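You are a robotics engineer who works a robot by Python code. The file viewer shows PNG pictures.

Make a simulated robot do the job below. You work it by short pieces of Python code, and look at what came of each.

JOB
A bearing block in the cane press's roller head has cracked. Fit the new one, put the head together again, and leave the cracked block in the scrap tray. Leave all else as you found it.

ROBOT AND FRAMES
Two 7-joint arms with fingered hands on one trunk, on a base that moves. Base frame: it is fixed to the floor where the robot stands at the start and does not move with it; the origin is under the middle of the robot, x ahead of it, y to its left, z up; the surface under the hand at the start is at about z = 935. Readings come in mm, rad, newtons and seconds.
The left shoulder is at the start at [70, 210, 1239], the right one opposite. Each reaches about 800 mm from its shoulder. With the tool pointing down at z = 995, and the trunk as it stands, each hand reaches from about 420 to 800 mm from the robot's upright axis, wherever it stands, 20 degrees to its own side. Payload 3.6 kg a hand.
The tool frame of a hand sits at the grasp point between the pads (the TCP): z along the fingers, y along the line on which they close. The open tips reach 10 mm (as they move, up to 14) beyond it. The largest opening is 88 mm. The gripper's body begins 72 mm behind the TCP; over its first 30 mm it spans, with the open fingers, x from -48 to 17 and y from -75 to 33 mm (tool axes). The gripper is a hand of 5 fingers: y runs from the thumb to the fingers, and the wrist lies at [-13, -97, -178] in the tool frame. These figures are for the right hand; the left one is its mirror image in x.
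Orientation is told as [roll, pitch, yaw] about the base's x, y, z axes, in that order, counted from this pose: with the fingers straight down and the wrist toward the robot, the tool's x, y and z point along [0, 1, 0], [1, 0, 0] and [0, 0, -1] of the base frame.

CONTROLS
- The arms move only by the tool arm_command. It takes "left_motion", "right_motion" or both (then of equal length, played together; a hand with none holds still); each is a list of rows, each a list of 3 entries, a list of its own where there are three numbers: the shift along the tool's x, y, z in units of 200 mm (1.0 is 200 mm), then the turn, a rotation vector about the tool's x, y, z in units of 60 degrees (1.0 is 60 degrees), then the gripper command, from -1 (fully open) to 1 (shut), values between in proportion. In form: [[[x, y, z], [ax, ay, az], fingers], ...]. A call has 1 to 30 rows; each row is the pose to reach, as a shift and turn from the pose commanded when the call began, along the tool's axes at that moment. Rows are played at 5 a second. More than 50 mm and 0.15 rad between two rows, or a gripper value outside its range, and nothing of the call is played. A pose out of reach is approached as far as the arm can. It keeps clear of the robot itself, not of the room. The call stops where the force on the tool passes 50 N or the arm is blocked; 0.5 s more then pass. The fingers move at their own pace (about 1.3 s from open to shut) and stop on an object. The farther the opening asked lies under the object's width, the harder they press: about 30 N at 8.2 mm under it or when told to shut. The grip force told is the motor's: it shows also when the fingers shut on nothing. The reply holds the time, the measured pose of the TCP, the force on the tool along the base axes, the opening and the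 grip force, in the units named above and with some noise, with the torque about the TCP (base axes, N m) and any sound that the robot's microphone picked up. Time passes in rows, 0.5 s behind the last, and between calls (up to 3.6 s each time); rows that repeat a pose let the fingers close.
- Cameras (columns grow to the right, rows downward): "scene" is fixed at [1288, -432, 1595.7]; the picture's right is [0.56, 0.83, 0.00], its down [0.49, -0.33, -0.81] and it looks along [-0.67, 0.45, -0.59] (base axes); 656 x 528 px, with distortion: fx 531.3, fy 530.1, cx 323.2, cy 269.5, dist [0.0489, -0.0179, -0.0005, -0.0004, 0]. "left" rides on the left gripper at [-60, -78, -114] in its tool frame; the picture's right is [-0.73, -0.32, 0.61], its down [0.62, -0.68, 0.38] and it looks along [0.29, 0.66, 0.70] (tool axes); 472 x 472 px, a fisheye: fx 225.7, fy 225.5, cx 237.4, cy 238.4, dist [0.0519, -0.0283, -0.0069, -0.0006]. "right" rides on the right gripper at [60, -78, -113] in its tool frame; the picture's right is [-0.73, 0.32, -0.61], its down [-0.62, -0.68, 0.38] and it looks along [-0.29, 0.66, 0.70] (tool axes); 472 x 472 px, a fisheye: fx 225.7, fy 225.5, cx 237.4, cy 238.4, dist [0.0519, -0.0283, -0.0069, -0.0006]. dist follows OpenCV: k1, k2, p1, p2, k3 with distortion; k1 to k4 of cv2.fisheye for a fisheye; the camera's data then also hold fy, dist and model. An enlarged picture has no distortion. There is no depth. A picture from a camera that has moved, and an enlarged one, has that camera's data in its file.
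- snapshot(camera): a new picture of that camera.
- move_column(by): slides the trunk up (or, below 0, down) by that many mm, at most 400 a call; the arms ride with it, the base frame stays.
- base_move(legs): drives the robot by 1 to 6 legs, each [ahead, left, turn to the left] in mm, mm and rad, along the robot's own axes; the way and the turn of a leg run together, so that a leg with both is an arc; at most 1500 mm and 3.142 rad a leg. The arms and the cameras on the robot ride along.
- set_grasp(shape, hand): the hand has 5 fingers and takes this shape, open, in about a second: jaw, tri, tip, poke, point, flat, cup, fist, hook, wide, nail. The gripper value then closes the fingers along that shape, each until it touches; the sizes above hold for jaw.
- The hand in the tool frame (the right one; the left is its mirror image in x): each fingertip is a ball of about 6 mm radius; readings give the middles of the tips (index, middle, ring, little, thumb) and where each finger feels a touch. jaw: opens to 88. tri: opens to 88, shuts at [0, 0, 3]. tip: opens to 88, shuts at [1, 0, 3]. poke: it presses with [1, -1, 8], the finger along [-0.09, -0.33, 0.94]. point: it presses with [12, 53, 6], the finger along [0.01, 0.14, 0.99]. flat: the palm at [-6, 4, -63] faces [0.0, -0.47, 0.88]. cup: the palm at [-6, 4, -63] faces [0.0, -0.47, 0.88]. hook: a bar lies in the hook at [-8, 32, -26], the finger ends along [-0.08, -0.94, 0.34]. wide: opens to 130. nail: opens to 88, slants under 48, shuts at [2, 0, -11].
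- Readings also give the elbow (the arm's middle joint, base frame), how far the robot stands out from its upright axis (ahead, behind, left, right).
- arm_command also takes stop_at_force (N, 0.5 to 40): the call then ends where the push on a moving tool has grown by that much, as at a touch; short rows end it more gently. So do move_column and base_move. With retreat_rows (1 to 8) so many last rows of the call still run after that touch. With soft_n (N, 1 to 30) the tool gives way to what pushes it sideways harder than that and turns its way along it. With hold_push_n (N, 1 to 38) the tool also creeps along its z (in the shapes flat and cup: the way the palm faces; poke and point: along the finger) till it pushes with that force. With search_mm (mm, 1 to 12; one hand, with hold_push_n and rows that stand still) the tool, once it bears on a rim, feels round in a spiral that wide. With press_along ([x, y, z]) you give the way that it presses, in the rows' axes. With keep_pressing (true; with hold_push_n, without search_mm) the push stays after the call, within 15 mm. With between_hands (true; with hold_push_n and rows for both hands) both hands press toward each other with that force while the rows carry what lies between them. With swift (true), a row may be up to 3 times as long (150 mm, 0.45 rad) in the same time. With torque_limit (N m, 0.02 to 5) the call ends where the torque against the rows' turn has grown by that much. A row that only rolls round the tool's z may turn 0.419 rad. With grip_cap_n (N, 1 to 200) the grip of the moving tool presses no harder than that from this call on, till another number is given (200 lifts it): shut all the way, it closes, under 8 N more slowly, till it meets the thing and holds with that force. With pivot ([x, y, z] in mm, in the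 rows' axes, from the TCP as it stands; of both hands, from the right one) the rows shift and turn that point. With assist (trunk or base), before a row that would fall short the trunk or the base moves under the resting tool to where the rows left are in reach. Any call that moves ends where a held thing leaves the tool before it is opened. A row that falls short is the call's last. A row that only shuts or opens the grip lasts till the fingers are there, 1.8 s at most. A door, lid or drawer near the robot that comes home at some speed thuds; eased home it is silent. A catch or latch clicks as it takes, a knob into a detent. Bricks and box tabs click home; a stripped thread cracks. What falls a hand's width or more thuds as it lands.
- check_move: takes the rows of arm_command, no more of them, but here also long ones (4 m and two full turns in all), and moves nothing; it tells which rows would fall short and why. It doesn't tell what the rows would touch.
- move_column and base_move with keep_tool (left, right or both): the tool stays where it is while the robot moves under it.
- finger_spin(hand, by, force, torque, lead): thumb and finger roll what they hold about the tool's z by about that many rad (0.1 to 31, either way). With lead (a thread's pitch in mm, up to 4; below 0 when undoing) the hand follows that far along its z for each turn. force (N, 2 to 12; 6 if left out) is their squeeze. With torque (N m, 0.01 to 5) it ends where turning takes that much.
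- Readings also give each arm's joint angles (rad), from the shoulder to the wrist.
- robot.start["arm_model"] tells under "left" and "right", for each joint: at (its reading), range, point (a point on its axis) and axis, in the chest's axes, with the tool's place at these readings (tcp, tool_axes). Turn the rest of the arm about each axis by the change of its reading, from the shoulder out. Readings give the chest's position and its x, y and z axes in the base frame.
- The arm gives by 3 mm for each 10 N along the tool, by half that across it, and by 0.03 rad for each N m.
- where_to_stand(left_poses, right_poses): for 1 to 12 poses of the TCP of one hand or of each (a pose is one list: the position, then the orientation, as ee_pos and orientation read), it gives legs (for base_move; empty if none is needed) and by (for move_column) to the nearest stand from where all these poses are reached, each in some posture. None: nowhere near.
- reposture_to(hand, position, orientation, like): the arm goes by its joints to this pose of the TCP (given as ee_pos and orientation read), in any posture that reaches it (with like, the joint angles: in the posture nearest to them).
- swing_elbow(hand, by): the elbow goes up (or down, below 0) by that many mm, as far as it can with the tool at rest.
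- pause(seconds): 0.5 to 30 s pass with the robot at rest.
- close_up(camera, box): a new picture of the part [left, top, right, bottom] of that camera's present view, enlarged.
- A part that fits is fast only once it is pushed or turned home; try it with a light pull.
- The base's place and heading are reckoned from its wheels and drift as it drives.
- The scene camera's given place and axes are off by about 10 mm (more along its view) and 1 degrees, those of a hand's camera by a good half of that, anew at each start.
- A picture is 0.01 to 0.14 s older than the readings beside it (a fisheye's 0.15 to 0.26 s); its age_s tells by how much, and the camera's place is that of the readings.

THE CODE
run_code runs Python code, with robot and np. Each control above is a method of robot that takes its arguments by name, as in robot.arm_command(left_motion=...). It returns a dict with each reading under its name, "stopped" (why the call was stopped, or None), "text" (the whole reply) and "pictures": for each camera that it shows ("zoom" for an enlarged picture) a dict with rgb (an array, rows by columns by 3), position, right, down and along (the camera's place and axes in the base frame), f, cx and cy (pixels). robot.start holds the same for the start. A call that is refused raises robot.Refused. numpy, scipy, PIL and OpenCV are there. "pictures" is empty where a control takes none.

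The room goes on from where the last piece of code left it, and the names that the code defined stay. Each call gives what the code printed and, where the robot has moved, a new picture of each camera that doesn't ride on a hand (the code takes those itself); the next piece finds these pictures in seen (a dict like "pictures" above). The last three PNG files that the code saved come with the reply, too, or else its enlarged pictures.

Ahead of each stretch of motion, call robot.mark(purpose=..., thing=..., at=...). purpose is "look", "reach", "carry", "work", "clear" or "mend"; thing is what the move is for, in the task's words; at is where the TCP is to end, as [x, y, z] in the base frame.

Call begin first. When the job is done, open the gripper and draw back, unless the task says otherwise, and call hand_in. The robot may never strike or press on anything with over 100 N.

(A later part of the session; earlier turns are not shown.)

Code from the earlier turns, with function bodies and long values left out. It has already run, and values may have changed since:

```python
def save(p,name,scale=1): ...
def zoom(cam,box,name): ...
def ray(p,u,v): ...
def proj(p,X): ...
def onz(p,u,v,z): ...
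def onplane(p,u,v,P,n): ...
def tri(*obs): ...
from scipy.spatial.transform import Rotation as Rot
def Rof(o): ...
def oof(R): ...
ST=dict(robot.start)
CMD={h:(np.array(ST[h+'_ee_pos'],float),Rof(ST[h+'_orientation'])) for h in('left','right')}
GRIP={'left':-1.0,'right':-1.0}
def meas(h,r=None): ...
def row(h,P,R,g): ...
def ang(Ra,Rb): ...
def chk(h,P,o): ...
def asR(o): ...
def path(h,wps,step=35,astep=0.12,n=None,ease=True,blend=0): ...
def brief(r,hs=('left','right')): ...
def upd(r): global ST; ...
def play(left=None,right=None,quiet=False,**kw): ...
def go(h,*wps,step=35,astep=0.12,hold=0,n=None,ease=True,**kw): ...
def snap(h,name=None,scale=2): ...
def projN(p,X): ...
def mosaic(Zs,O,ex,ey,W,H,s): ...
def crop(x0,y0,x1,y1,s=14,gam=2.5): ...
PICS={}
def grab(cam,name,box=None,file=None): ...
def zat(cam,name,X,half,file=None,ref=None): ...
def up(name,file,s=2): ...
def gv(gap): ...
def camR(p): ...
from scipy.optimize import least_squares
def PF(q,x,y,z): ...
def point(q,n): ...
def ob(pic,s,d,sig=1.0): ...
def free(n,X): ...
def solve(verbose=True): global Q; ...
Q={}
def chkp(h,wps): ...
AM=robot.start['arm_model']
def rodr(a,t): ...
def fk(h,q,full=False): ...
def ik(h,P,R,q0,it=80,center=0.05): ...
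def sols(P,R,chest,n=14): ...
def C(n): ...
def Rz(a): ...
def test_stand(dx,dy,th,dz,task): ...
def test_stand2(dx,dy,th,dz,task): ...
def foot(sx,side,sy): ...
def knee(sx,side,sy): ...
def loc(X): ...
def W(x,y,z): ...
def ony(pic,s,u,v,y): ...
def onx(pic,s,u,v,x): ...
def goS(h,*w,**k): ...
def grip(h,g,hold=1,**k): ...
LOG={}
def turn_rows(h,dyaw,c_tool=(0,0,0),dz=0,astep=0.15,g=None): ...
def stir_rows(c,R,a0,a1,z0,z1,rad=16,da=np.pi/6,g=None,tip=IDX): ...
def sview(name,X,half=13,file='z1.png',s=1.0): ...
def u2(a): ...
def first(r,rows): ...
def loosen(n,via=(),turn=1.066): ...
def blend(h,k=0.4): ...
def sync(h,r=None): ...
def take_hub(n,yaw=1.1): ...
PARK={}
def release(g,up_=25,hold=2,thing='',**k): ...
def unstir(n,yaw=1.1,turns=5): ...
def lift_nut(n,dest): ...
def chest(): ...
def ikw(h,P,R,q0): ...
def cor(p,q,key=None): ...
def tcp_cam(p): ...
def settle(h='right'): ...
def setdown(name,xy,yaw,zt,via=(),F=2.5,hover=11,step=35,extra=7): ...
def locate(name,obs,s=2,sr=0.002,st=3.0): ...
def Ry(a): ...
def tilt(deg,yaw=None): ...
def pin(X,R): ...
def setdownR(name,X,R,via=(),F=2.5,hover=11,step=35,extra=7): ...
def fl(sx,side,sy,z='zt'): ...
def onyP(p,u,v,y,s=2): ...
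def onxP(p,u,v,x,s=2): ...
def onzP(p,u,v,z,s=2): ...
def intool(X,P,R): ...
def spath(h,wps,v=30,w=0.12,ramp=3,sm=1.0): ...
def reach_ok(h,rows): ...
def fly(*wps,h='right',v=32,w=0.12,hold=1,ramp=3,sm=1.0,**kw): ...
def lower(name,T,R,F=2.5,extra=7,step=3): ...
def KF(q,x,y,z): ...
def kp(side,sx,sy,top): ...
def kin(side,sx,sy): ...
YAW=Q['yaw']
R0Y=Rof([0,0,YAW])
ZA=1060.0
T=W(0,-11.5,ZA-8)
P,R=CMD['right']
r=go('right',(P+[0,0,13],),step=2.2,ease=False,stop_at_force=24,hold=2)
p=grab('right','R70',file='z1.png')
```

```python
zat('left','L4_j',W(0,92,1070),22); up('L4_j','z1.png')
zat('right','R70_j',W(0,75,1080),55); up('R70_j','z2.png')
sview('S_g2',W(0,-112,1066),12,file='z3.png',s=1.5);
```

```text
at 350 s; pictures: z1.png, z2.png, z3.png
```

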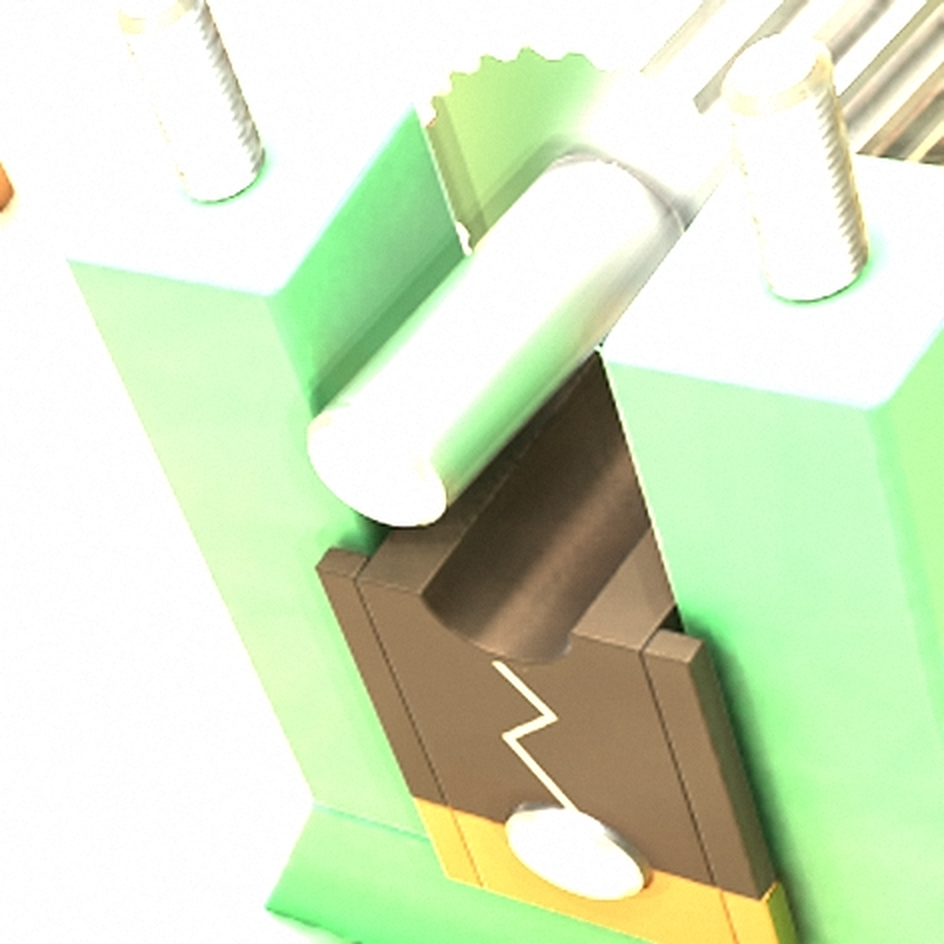

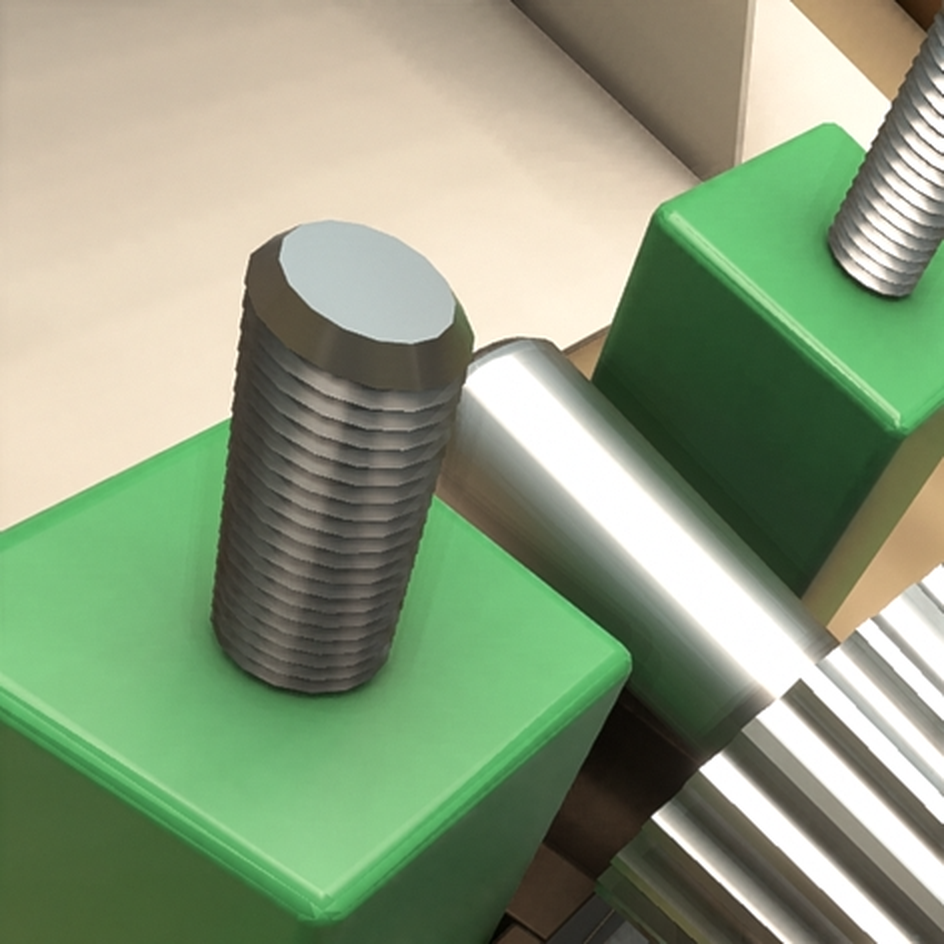

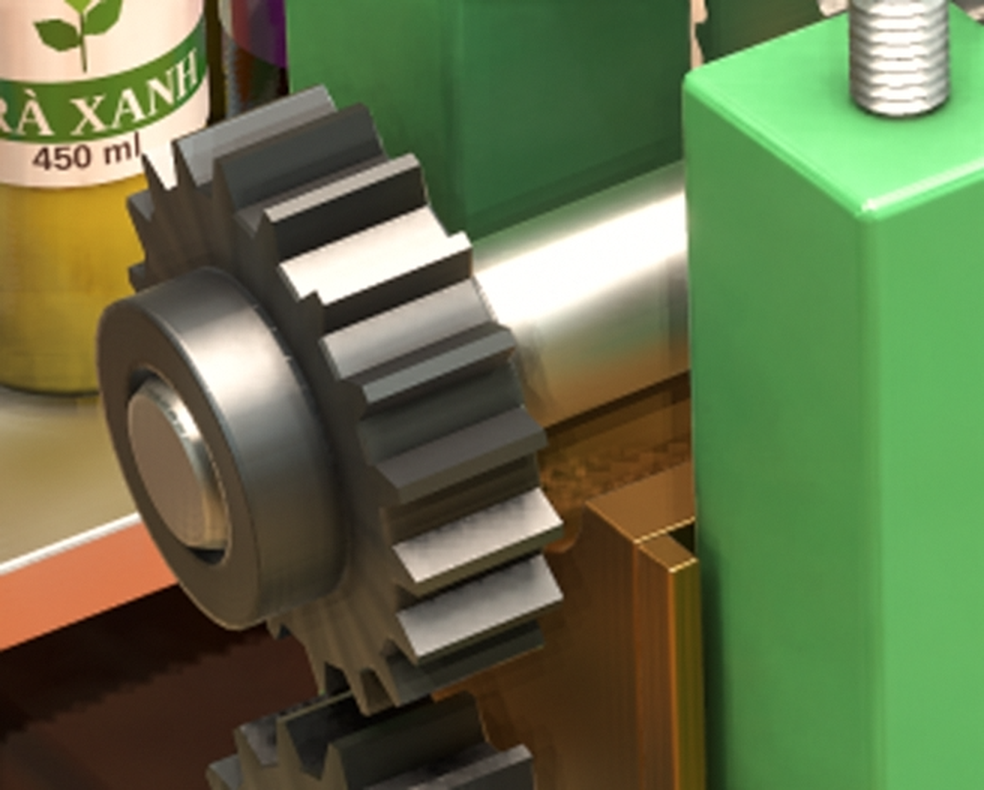

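```python
import inspect
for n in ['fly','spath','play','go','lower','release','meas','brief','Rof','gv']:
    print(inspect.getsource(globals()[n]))
print(Q)
print(PARK, LOG.keys())
up('L4_j','a.png',2); up('R70_j','b.png',2); up('S_g2','c.png',1.5)
```

```text
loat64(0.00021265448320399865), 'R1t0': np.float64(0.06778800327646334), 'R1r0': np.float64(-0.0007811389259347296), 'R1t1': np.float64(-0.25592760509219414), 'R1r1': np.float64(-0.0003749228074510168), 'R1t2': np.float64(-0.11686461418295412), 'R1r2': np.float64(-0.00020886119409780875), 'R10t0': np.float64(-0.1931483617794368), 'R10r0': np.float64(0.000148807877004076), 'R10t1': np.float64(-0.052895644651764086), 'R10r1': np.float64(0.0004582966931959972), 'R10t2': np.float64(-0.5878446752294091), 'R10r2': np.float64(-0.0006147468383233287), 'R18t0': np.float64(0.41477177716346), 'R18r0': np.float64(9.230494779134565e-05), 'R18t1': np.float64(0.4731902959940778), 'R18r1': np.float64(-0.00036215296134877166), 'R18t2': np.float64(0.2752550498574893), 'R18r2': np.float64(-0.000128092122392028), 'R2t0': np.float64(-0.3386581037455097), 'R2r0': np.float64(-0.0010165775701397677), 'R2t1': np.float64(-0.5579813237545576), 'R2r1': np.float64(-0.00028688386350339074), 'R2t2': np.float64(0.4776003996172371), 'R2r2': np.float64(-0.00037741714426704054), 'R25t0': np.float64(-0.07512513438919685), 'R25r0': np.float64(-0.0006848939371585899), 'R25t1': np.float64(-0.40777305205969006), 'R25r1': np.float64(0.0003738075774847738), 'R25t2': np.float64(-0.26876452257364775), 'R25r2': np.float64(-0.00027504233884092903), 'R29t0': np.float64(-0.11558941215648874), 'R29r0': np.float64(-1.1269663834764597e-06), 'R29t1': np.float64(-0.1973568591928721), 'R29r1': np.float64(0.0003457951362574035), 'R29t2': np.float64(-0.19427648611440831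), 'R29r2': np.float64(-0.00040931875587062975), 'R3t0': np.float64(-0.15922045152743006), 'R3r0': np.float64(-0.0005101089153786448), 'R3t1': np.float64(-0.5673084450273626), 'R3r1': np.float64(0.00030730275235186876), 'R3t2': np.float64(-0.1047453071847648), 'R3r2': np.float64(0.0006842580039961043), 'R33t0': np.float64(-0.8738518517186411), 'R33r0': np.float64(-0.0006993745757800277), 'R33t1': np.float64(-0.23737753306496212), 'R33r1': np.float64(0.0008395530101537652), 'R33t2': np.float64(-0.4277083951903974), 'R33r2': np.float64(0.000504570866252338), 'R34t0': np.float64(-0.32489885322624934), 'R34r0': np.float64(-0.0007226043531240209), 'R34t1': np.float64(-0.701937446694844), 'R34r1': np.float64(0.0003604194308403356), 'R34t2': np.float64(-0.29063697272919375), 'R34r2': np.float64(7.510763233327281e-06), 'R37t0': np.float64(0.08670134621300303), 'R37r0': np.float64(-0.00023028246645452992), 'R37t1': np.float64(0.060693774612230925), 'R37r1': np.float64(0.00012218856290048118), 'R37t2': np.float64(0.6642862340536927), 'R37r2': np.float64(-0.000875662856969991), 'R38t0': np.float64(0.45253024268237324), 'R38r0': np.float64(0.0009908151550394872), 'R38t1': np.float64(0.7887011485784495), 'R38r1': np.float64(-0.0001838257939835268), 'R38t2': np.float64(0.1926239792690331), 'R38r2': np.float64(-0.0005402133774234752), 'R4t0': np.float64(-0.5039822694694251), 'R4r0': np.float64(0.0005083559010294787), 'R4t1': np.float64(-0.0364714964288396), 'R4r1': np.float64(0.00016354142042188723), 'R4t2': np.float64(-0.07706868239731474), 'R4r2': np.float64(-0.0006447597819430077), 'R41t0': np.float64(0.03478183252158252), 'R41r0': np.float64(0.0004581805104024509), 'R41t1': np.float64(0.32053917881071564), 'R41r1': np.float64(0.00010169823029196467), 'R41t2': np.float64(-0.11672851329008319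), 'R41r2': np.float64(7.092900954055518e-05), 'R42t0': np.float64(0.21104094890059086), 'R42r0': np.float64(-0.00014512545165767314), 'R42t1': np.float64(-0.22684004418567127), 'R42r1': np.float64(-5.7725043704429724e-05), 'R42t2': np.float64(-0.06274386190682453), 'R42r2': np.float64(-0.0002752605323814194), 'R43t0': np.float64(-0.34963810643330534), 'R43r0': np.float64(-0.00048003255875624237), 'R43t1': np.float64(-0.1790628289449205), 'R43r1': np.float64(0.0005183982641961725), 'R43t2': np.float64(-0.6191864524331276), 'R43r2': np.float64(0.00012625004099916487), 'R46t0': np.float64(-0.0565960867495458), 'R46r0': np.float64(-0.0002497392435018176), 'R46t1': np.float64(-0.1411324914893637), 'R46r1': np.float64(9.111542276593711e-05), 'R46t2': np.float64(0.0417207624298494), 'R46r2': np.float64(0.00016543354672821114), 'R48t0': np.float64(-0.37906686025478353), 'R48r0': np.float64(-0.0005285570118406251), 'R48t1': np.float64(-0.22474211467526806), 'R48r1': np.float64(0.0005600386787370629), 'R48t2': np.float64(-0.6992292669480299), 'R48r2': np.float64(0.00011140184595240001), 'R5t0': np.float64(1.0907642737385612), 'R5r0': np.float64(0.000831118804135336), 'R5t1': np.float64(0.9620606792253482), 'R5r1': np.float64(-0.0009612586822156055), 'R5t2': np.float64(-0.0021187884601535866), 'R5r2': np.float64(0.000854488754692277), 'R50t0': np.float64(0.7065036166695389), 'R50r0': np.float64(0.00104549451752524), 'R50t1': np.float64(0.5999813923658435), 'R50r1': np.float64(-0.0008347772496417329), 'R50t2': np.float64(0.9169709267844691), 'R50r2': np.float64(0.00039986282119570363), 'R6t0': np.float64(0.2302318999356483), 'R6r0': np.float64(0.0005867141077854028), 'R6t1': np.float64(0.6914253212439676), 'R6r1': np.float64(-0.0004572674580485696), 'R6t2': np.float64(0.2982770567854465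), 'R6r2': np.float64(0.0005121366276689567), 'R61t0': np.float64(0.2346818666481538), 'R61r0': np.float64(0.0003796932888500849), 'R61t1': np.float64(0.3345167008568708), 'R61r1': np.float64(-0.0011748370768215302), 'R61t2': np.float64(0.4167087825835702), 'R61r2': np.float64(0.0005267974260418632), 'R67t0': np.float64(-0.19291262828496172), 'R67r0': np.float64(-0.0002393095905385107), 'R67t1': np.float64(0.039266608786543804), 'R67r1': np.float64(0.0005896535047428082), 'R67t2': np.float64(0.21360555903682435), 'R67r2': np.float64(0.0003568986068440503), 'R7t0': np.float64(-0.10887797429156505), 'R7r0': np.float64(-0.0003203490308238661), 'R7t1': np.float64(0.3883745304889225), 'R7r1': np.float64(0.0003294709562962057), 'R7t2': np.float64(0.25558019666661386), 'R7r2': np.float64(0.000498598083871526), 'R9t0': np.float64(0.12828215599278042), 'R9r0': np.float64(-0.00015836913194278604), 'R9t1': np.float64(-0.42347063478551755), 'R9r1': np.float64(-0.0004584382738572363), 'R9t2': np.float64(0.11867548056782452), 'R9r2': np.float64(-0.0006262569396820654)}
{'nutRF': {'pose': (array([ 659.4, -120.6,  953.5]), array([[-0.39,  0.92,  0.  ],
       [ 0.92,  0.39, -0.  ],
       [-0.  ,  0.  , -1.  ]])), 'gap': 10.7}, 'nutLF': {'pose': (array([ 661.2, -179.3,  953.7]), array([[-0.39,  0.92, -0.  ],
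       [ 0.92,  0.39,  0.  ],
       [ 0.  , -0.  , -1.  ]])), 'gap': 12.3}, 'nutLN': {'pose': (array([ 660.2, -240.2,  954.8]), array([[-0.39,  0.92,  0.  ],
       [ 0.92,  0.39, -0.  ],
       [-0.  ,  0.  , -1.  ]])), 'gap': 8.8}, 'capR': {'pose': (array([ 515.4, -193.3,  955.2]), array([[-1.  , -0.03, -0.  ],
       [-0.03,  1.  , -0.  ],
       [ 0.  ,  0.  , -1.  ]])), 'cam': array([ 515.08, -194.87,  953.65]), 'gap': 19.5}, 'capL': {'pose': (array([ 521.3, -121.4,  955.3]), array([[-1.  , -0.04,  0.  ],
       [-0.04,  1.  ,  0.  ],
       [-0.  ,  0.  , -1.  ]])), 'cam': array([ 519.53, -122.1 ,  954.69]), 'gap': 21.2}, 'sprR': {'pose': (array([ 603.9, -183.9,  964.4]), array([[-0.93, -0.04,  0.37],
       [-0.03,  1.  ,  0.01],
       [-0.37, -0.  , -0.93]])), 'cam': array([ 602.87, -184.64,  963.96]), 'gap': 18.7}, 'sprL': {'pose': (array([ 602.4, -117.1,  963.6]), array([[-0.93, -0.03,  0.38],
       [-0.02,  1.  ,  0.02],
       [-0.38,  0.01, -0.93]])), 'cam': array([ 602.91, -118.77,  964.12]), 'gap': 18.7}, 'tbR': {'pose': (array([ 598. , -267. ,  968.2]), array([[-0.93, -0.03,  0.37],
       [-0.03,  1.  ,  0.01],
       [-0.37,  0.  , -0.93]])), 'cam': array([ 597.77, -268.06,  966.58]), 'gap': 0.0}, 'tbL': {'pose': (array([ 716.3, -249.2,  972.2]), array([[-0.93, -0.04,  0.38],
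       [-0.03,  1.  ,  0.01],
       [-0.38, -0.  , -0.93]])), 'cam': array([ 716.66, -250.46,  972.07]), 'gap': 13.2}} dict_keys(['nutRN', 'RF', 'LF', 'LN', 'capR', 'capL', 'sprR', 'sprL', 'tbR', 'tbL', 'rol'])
at 350 s; pictures: a.png, b.png, c.png
```

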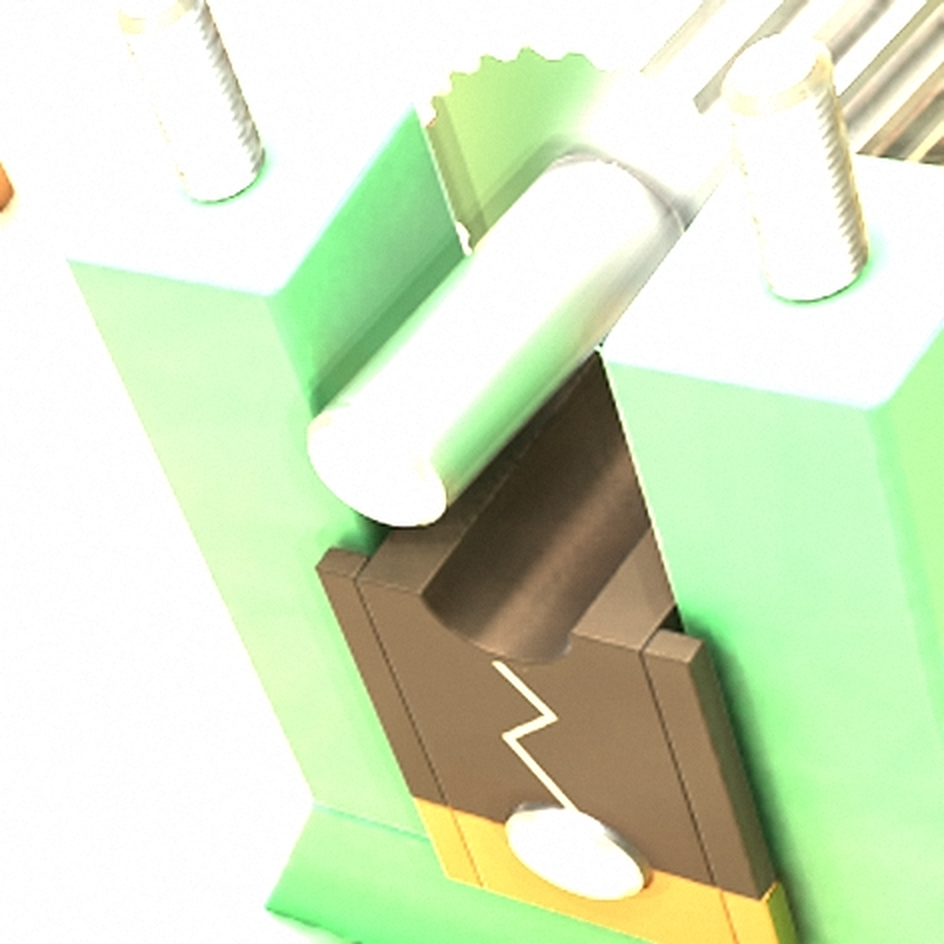

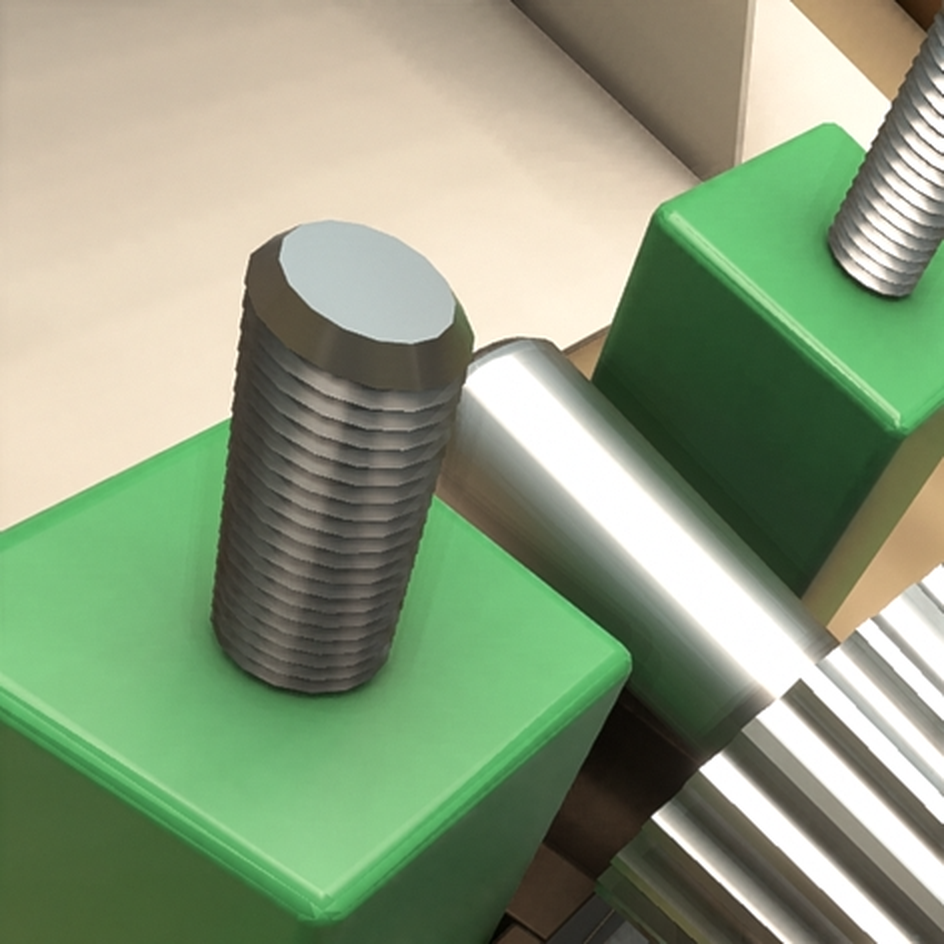

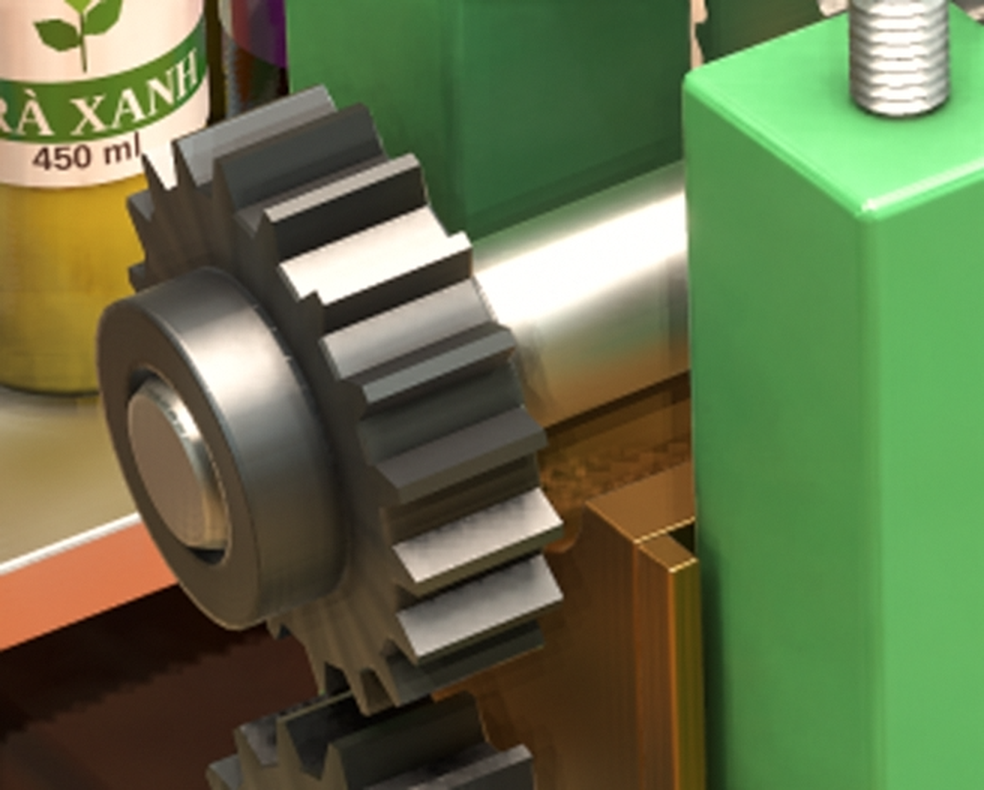

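```python
print({k:round(float(v),2) for k,v in Q.items() if not (k[0] in 'RL' and k[1].isdigit())})
pL=C('L4_j'); 
for y in (88,90,92,94): print(y,onyP(pL,377,470,y),onyP(pL,578,850,y))
pS=C('S_g2')
for y in (-118,-120,-122): print(y,onyP(pS,168,468,y,1.5))
```

```text
{'cx': 563.2, 'cy': 91.41, 'yaw': 0.04, 'zc': 1114.2, 'hy': 75.06, 'hx': 29.98, 'cw': 12.74, 'cl': 44.69, 'ct': 11.42, 'st': 14.35, 'dx': -0.16, 'dy': 0.39, 'dth': 0.0, 'fx': 59.23, 'px': 42.13, 'pw': 11.28, 'zb': 960.06, 'zk': 995.99, 'ox': 0.62, 'oy': 0.45, 'oz': -0.01, 'zt': 1077.02, 'bx': 20.76, 'by': 15.77, 'kx': 766.48, 'ky': 8.38, 'kyaw': 0.03, 'kh': 75.1, 'kl': 15.48, 'kw': 7.75, 'kt': 972.87, 'ztab': 942.88, 'kgap': 8.58, 'kf': 961.77, 'zm': 1058.73, 'scenet0': 9.48, 'scener0': -0.0, 'scenet1': -6.46, 'scener1': 0.01, 'scenet2': -20.0, 'scener2': 0.0, 'leftt0': -5.68, 'leftr0': -0.01, 'leftt1': -2.98, 'leftr1': 0.0, 'leftt2': -3.84, 'leftr2': -0.01, 'rightt0': 0.47, 'rightr0': 0.01, 'rightt1': -2.6, 'rightr1': -0.0, 'rightt2': 3.53, 'rightr2': 0.01}
88 [  12.8   88.  1072.6] [   4.9   88.  1002.9]
90 [  10.6   90.  1076. ] [   2.8   90.  1007.1]
92 [   8.4   92.  1079.5] [   0.6   92.  1011.3]
94 [   6.2   94.  1082.9] [  -1.5   94.  1015.5]
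-118 [ -11.7 -118.  1061.9]
-120 [  -8.3 -120.  1064.5]
-122 [  -4.9 -122.  1067.1]
at 350 s; pictures: none, as the robot has not moved
```

```python
settle()
P0,R0_=CMD['right']
a=W(7.3,93,1081); b=W(-8.3,-120,1064.5); d=(a-b)/np.linalg.norm(a-b); A0=b+(a-b)*120/213
ROL=dict(A=R0_.T@(A0-P0),d=R0_.T@d); print(ROL)
def rot_to(a,b):
    v=np.cross(a,b); s=np.linalg.norm(v); return Rot.from_rotvec(v/s*np.arctan2(s,a@b)).as_matrix() if s>1e-9 else np.eye(3)
def rolpose(A,yaw,Rref=None,tiltdeg=0):
    Rref=Rof([0,0,yaw]) if Rref is None else Rref
    dd=Rz(yaw)@np.array([0,np.cos(np.radians(tiltdeg)),np.sin(np.radians(tiltdeg))])
    R=rot_to(Rref@ROL['d'],dd)@Rref
    return np.array(A,float)-R@ROL['A'],R
w1=rolpose(W(0,0,1084),Q['yaw']); w2=rolpose(W(0,0,1112),Q['yaw'])
print(w1[0],oof(w1[1]))
robot.mark(purpose='carry',thing='upper roller',at=w2[0].tolist())
r=go('right',w1,w2,step=6,astep=0.025,stop_at_force=5,hold=1)
print(r['text'])
zat('scene','S_g3',W(0,-105,1105),30); up('S_g3','c.png',1.5)
grab('left','L5_f'); zat('left','L5_j',W(0,85,1075),55); up('L5_j','a.png',2)
grab('right','R71_f'); up('R71_f','b.png',2)
```

```text
{'A': array([11.96, -0.77, -9.13]), 'd': array([ 0.99,  0.07, -0.08])}
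[ 565.34   78.96 1075.79] [-0.08  0.    0.11]
t=352.8 stopped=None
 right pos [564.5, 79.4, 1103.8] ori [-0.071, 0.006, 0.11] F [-0.3, 1.9, -16.1] T [0.15, -0.03, 0.06] gap 24.4 gf 30.0
 right_touch: [[1.7, 15.3, -1.0], [-8.5, 16.0, 1.7], [-21.9, 15.8, 0.4], None, [-0.3, -22.9, -3.8]]
 right joints allow a turn about the tool's z of: [0.873, -2.443]
t: 352.8
left_ee_pos: [451.2, 390.6, 1269.9]
left_orientation: [0.004, 0.002, -0.303]
left_force: [0.0, -0.3, 0.0]
left_ft_torque: [-0.01, -0.01, -0.01]
left_finger_gap: 87.7
left_gripper_force: 0.1
left_shape: jaw
left_fingertips: [[-5.3, 49.4, 2.1], [9.3, 49.3, 3.5], [23.3, 50.6, -0.1], [35.7, 48.1, -16.0], [-0.3, -50.2, 0.1]]
left_joint angles: [0.607, 1.876, -0.026, 2.075, 2.042, -1.297, 0.103]
left_elbow: [105.4, 512.6, 1326.3]
right_ee_pos: [564.5, 79.4, 1103.8]
right_orientation: [-0.071, 0.006, 0.11]
right_force: [-0.3, 1.9, -16.1]
right_ft_torque: [0.15, -0.03, 0.06]
right_finger_gap: 24.4
right_gripper_force: 30.0
right_shape: jaw
right_fingertips: [[2.9, 17.3, 3.5], [-7.4, 18.8, 3.8], [-22.3, 20.1, -0.3], [-36.0, 18.0, -9.9], [1.2, -24.1, 1.8]]
right_touch: [[1.7, 15.3, -1.0], [-8.5, 16.0, 1.7], [-21.9, 15.8, 0.4], -, [-0.3, -22.9, -3.8]]
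right_joint angles: [2.224, 0.164, -2.039, 1.991, 1.389, -1.19, 1.81]
right_elbow: [457.9, -196.3, 1412.8]
right joints allow a turn about the tool's z of: [0.873, -2.443]
trunk travel left (down, up): [-774.0, 166.0]
robot x, y, heading: [109.2, 7.0, 0.097]
stands out: [508.0, 267.0, 579.0, 302.0]
chest position: [117.5, 9.3, 1238.8]
chest axes: [[0.9953, 0.0964, -0.0038], [-0.0964, 0.9953, -0.0023], [0.0035, 0.0027, 1.0]]
at 353 s; pictures: scene, c.png, a.png, b.png
```

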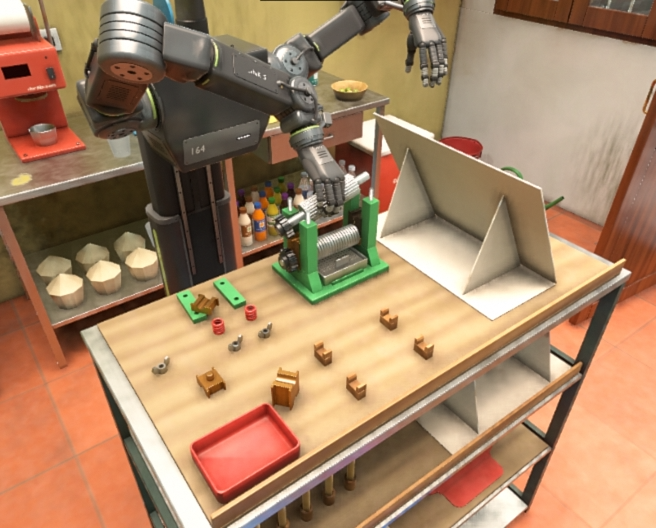

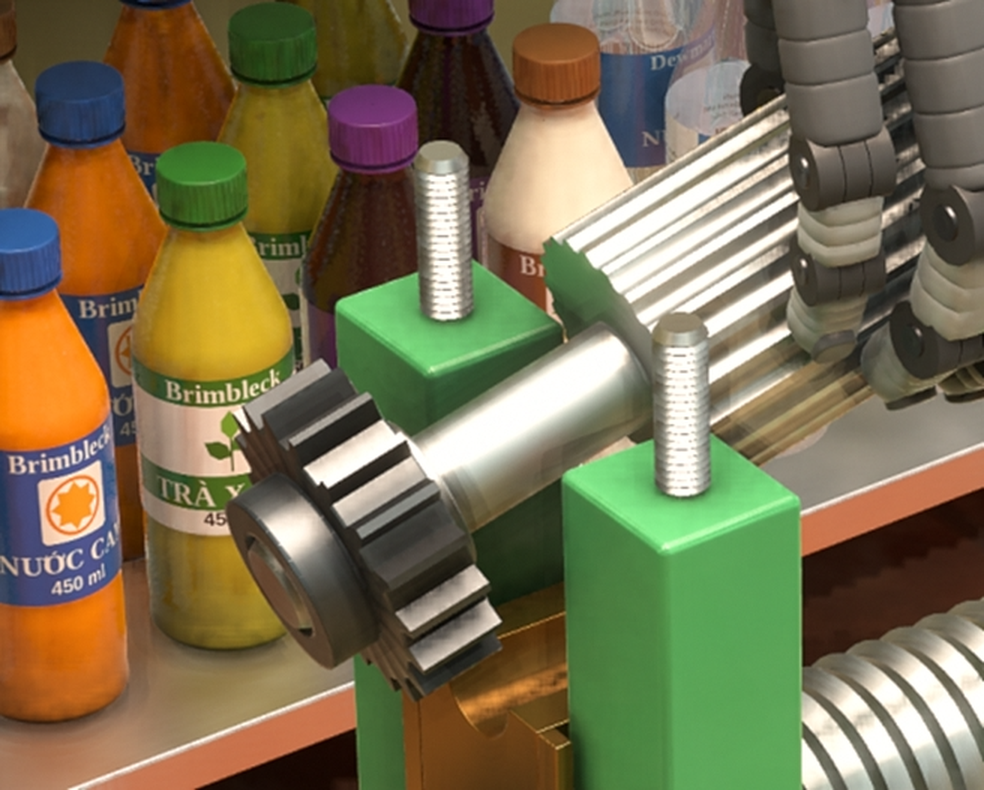

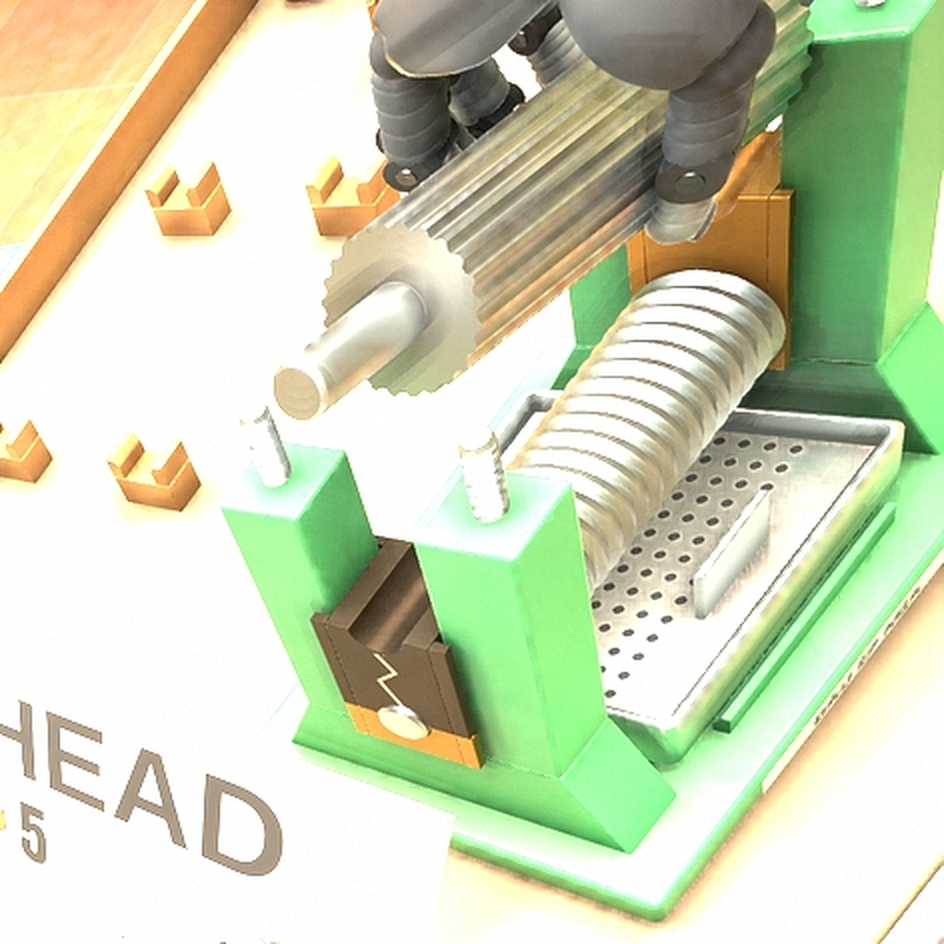

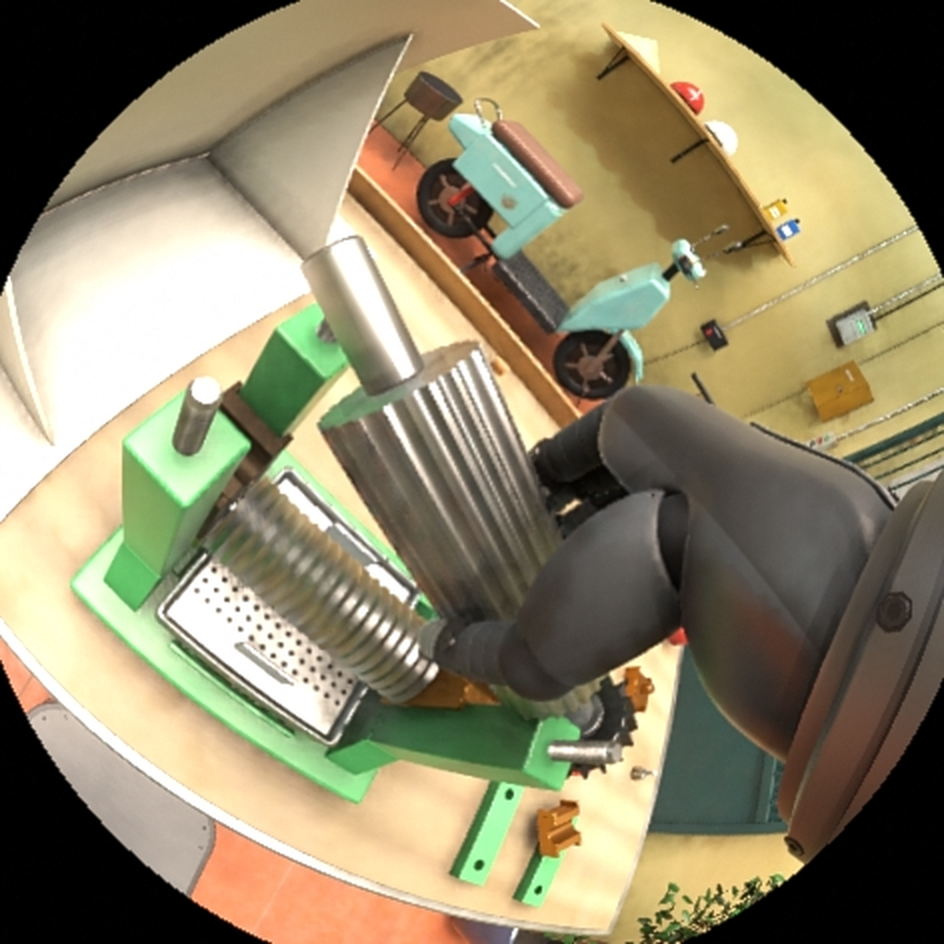

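```python
def px(u,v,s=2): return ((u+.5)/s-.5,(v+.5)/s-.5)
pL=C('L5_j'); pR=C('R71_f'); pS=C('S_g3')
X,e=tri((pL,*px(298,392)),(pR,*px(333,255))); print(loc(X),e)
X2,e=tri((pL,*px(400,312)),(pR,*px(397,383))); print(loc(X2),e)
for y in (-114,-116,-118,-120,-122): print(y,onyP(pS,272,583,y,1.5))
print(robot.pause(seconds=0.5)['text'])
zat('scene','S_g4',W(0,-50,1105),45); up('S_g4','c.png',1.5)
grab('left','L6_f'); zat('left','L6_j',W(0,20,1110),60); up('L6_j','a.png',2)
```

```text
[  10.2   80.8 1141.3] [1.2, 1.2]
[   7.8   47.  1130.2] [1.0, 1.0]
-114 [ -18.8 -114.  1075.3]
-116 [ -15.4 -116.  1077.8]
-118 [ -11.9 -118.  1080.3]
-120 [  -8.5 -120.  1082.7]
-122 [  -5.1 -122.  1085.2]
t: 353.3
left_ee_pos: [451.2, 390.5, 1269.9]
left_orientation: [0.004, 0.002, -0.303]
left_force: [-0.7, 0.4, -0.2]
left_mean force: [-0.18, 0.17, 0.07]
left_ft_torque: [0.02, 0.0, -0.02]
left_finger_gap: 87.7
left_gripper_force: 0.1
left_shape: jaw
left_fingertips: [[-5.3, 49.4, 2.1], [9.3, 49.3, 3.5], [23.3, 50.6, -0.1], [35.7, 48.1, -16.0], [-0.3, -50.2, 0.1]]
left_joint angles: [0.607, 1.876, -0.026, 2.075, 2.042, -1.297, 0.103]
left_elbow: [105.4, 512.6, 1326.3]
right_ee_pos: [564.5, 79.0, 1103.8]
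right_orientation: [-0.071, 0.004, 0.107]
right_force: [-0.4, 1.3, -15.9]
right_mean force: [-0.26, 2.03, -15.74]
right_ft_torque: [0.09, -0.01, 0.01]
right_finger_gap: 24.5
right_gripper_force: 29.8
right_shape: jaw
right_fingertips: [[2.9, 17.3, 3.5], [-7.4, 18.8, 3.8], [-22.3, 20.1, -0.3], [-34.7, 17.4, -9.9], [1.2, -24.1, 1.8]]
right_touch: [[2.5, 16.5, -1.0], [-8.5, 16.0, 2.2], [-22.2, 15.2, -0.4], [-33.8, 12.2, -8.9], [-0.1, -23.5, -4.3]]
right_joint angles: [2.224, 0.164, -2.039, 1.99, 1.391, -1.192, 1.81]
right_elbow: [457.9, -196.3, 1412.8]
trunk travel left (down, up): [-774.0, 166.0]
robot x, y, heading: [109.2, 7.0, 0.097]
stands out: [508.0, 267.0, 579.0, 301.0]
chest position: [117.3, 9.1, 1238.8]
chest axes: [[0.9953, 0.0963, -0.0036], [-0.0963, 0.9953, -0.0022], [0.0034, 0.0026, 1.0]]
at 353 s; pictures: scene, c.png, a.png
```

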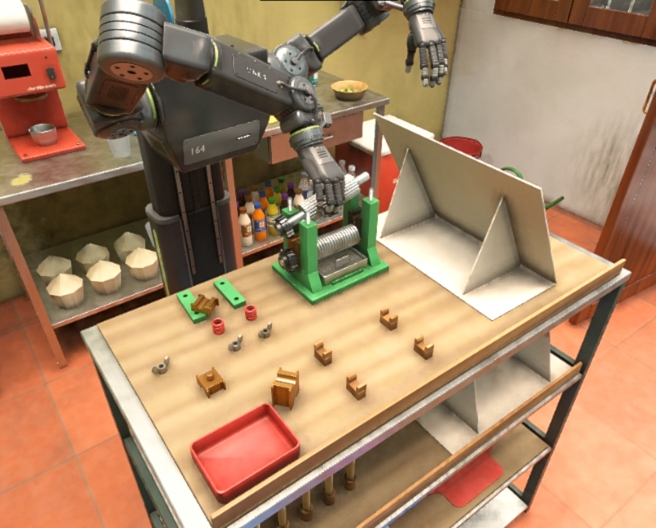

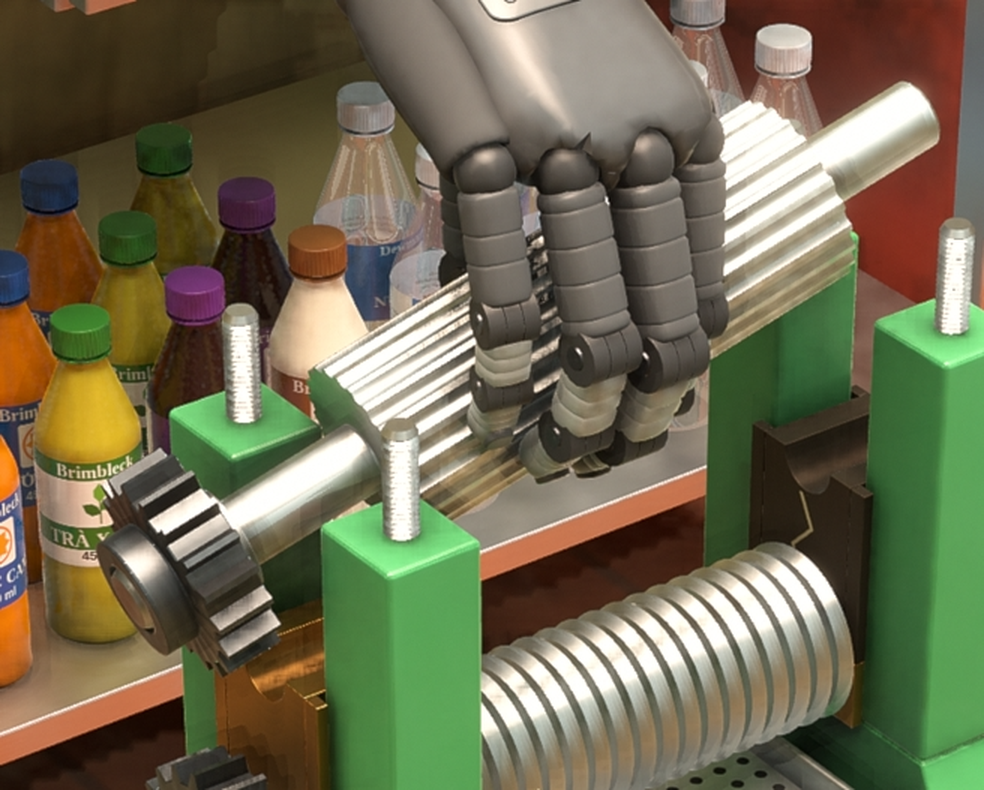

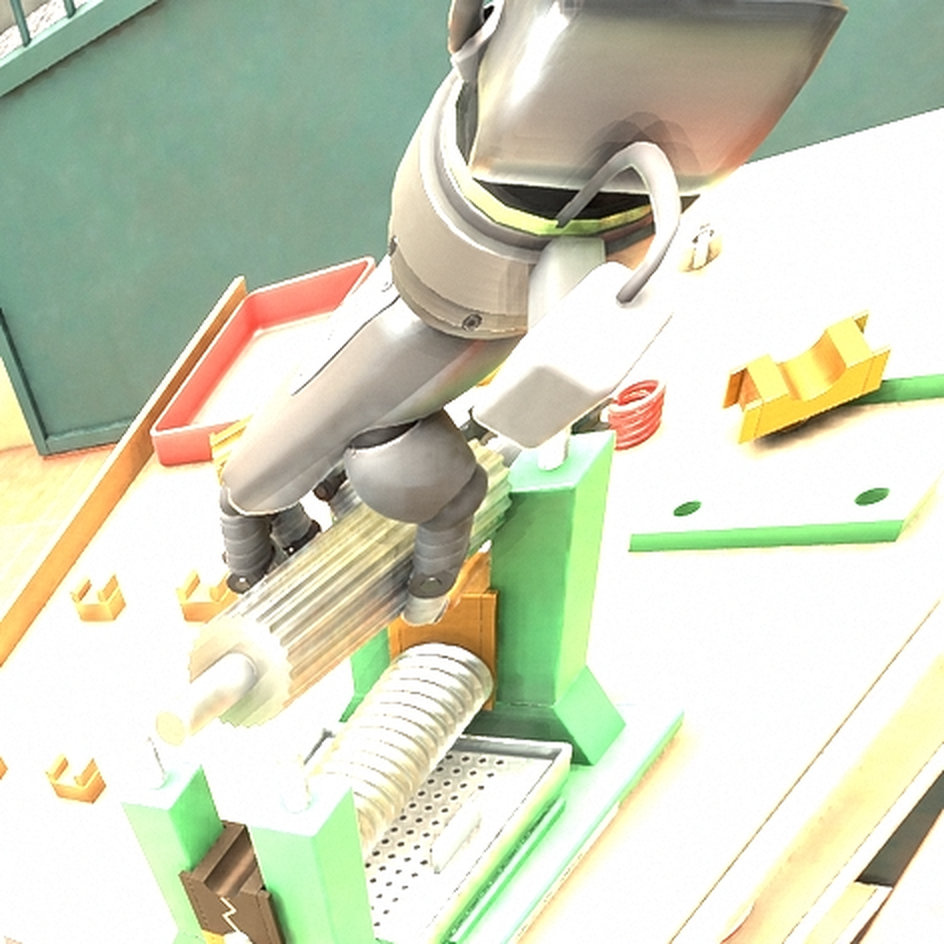

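```python
def fitrol(obs,x0=(0,0,1100,0,0),pri=None):
    """obs: (cam, s, u, v, scale); returns centre (local), yaw, tilt"""
    def ax(x):
        d=np.array([-np.sin(x[3])*np.cos(x[4]),np.cos(x[3])*np.cos(x[4]),np.sin(x[4])]); return x[:3],d
    def f(x):
        c,d=ax(x); o=[]
        for p,s,u,v,sc in obs:
            X=W(*(c+s*d)); oo,dd=ray(p,*px(u,v,sc)); e=(X-oo)-dd*((X-oo)@dd); o.append(e)
        return np.concatenate(o)
    so=least_squares(f,np.array(x0,float)); c,d=ax(so.x)
    print('centre',c.round(1),'yaw',np.degrees(so.x[3]).round(1),'tilt',np.degrees(so.x[4]).round(1),'res',np.linalg.norm(so.fun.reshape(-1,3),axis=1).round(1))
    return c,d
c,d=fitrol([(C('L5_j'),93,298,392,2),(C('R71_f'),93,333,255,2),(C('S_g4'),93,920,112,1.5),(C('L5_j'),58.5,400,312,2),(C('R71_f'),58.5,397,383,2),(C('S_g3'),-122,272,583,1.5),(C('S_g4'),-122,134,599,1.5)])
settle(); P0,R0_=CMD['right']
ROL=dict(A=R0_.T@(W(*c)-P0),d=R0_.T@Rz(Q['yaw'])@d); print(ROL)
w1=rolpose(W(0,0,1092),Q['yaw'],R0_); w2=rolpose(W(0,0,1060),Q['yaw'],R0_)
print(w1[0],oof(w1[1]),chkp('right',[w1,w2]))
def Rx(a): return Rot.from_rotvec([a,0,0]).as_matrix()
RL0=Rof([0,0,Q['yaw']])
for ro in (25,35,45):
    RG=Rz(Q['yaw'])@Rx(np.radians(ro))@Rof([0,0,0])
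    for nm,X in (('press',W(0,-102,1053)),('high',W(0,-102,1155)),('cradle',KF(Q,0,-102,963))):
        print(ro,nm,[np.round(a,2) for a in ikw('right',X,RG,ST['right_joint angles'])[:3]],chkp('right',[(X,RG)]))
for nm,X in (('press',W(0,11.5,1052)),('high',W(0,11.5,1155)),('cradle',KF(Q,0,11.5,962))):
    print(nm,[np.round(a,2) for a in ikw('left',X,RL0,ST['left_joint angles'])],chkp('left',[(X,RL0)]))
print(AM['left']['range'],AM['right']['range'])
```

```text
centre [   5.    -8.2 1119.9] yaw -1.4 tilt 14.3 res [1.  2.9 1.1 2.7 1.9 0.6 1.6]
{'A': array([  3.47,   3.51, -16.15]), 'd': array([ 0.94,  0.09, -0.32])}
[ 560.45   82.6  1077.87] [-0.32  0.03  0.13] every row is in reach
25 press [array([ 1.56,  0.88, -1.67,  2.34,  0.78, -1.14,  1.86]), np.float64(0.0), np.float64(0.17)] every row is in reach
25 high [array([ 1.96,  0.87, -1.72,  2.32,  1.18, -1.13,  1.81]), np.float64(0.0), np.float64(0.2)] every row is in reach
25 cradle [array([ 1.26,  0.77, -1.48,  1.45,  1.12, -0.69,  1.02]), np.float64(0.0), np.float64(0.73)] every row is in reach
35 press [array([ 1.33,  0.98, -1.49,  2.36,  0.7 , -1.01,  1.85]), np.float64(0.0), np.float64(0.15)] every row is in reach
35 high [array([ 1.76,  0.98, -1.57,  2.36,  1.09, -1.04,  1.83]), np.float64(0.0), np.float64(0.16)] every row is in reach
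35 cradle [array([ 1.84,  0.58, -2.54,  1.41,  0.97,  0.04,  1.89]), np.float64(0.0), np.float64(0.03)] every row is in reach
45 press [array([ 1.13,  1.05, -1.36,  2.36,  0.63, -0.84,  1.87]), np.float64(0.0), np.float64(0.16)] every row is in reach
45 high [array([ 1.56,  1.06, -1.43,  2.38,  1.  , -0.91,  1.86]), np.float64(0.0), np.float64(0.13)] every row is in reach
45 cradle [array([ 1.7 ,  0.69, -2.35,  1.36,  0.65,  0.14,  2.15]), np.float64(0.0), np.float64(0.21)] every row is in reach
press [array([-1.15,  2.57,  1.13,  2.21,  1.03, -1.23,  1.77]), np.float64(36.96), np.float64(0.0), array([319.88, 354.58, 100.17])] left hand would fall short: row 1 (row 1: the arm would meet the other arm; short by 89.0 mm and 0.07 rad; the last pose is in reach with the trunk moved by 100.0 mm; with assist the robot looks for a place from which the rows are in reach)
high [array([-0.88,  2.57,  1.18,  2.15,  1.39, -1.21,  1.59]), np.float64(22.24), np.float64(0.0), array([283.74, 354.04, 165.  ])] left hand would fall short: row 1 (row 1: the arm would meet the other arm; short by 72.0 mm and 0.087 rad; the last pose is in reach with the trunk moved by -150.0 mm; with assist the robot looks for a place from which the rows are in reach)
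cradle [array([-1.15,  2.57,  1.  ,  1.48,  1.06, -0.88,  1.63]), np.float64(441.22), np.float64(0.0), array([320.3 , 356.07,  96.85])] left hand would fall short: row 1 (row 1: joint 1, 2 at its end (1 is at the shoulder); short by 197.0 mm and 0.105 rad; the last pose is in reach with the trunk moved by -50.0 mm; with assist the robot looks for a place from which the rows are in reach)
[[-1.15192, 2.96706], [-0.40143, 2.56563], [-2.56563, 2.56563], [0.03491, 2.51327], [-2.86234, 2.86234], [-1.41372, 1.41372], [-3.00197, 3.00197]] [[-1.15192, 2.96706], [-0.40143, 2.56563], [-2.56563, 2.56563], [0.03491, 2.51327], [-2.86234, 2.86234], [-1.41372, 1.41372], [-3.00197, 3.00197]]
at 353 s; pictures: scene
```

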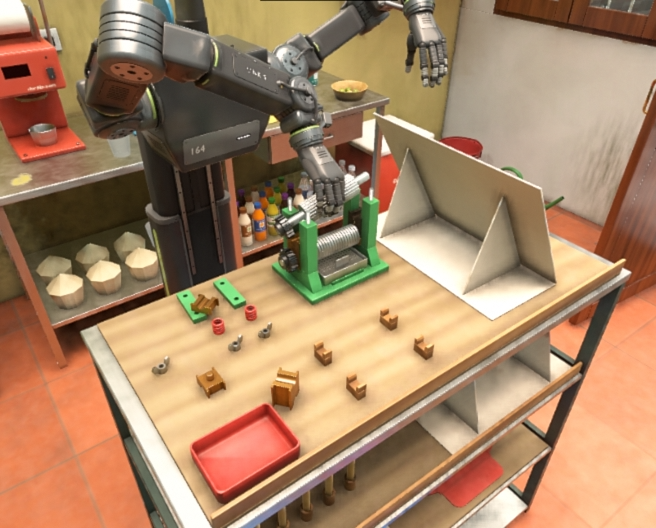

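```python
from PIL import Image, ImageDraw
def overlay(name,curves,file,s=2,cam=None):
    p=cam or C(name); im=Image.fromarray(PICS[name]['rgb']); im=im.resize((int(im.width*s),int(im.height*s)),Image.BICUBIC); D=ImageDraw.Draw(im)
    for cv in curves:
        pts=[tuple((proj(p,X)+.5)*s-.5) for X in cv]; D.line(pts,fill=(255,0,255),width=1)
    im.save(file)
def circ(c,d,r,n=40):
    d=np.array(d,float); a=np.cross(d,[0,0,1] if abs(d[2])<.9 else [1,0,0]); a/=np.linalg.norm(a); b=np.cross(d,a)
    return [c+r*(np.cos(t)*a+np.sin(t)*b) for t in np.linspace(0,2*np.pi,n)]
def rolcurves(c,d,dl=0):
    cw=W(*c); dw=Rz(Q['yaw'])@d
    return [circ(cw+s*dw,dw,r) for s,r in((93,8),(58.5,8),(58.5,21.7),(-58.5,8),(-58.5,21.7),(-95.5-dl,24),(-109-dl,24),(-109-dl,13),(-118-dl,13),(-118-dl,8))]
cv=rolcurves(c,d,3)
overlay('S_g4',cv,'a.png',1.5); overlay('L5_j',cv,'b.png'); overlay('R71_f',cv,'c.png')
```

```text
at 353 s; pictures: a.png, b.png, c.png
```

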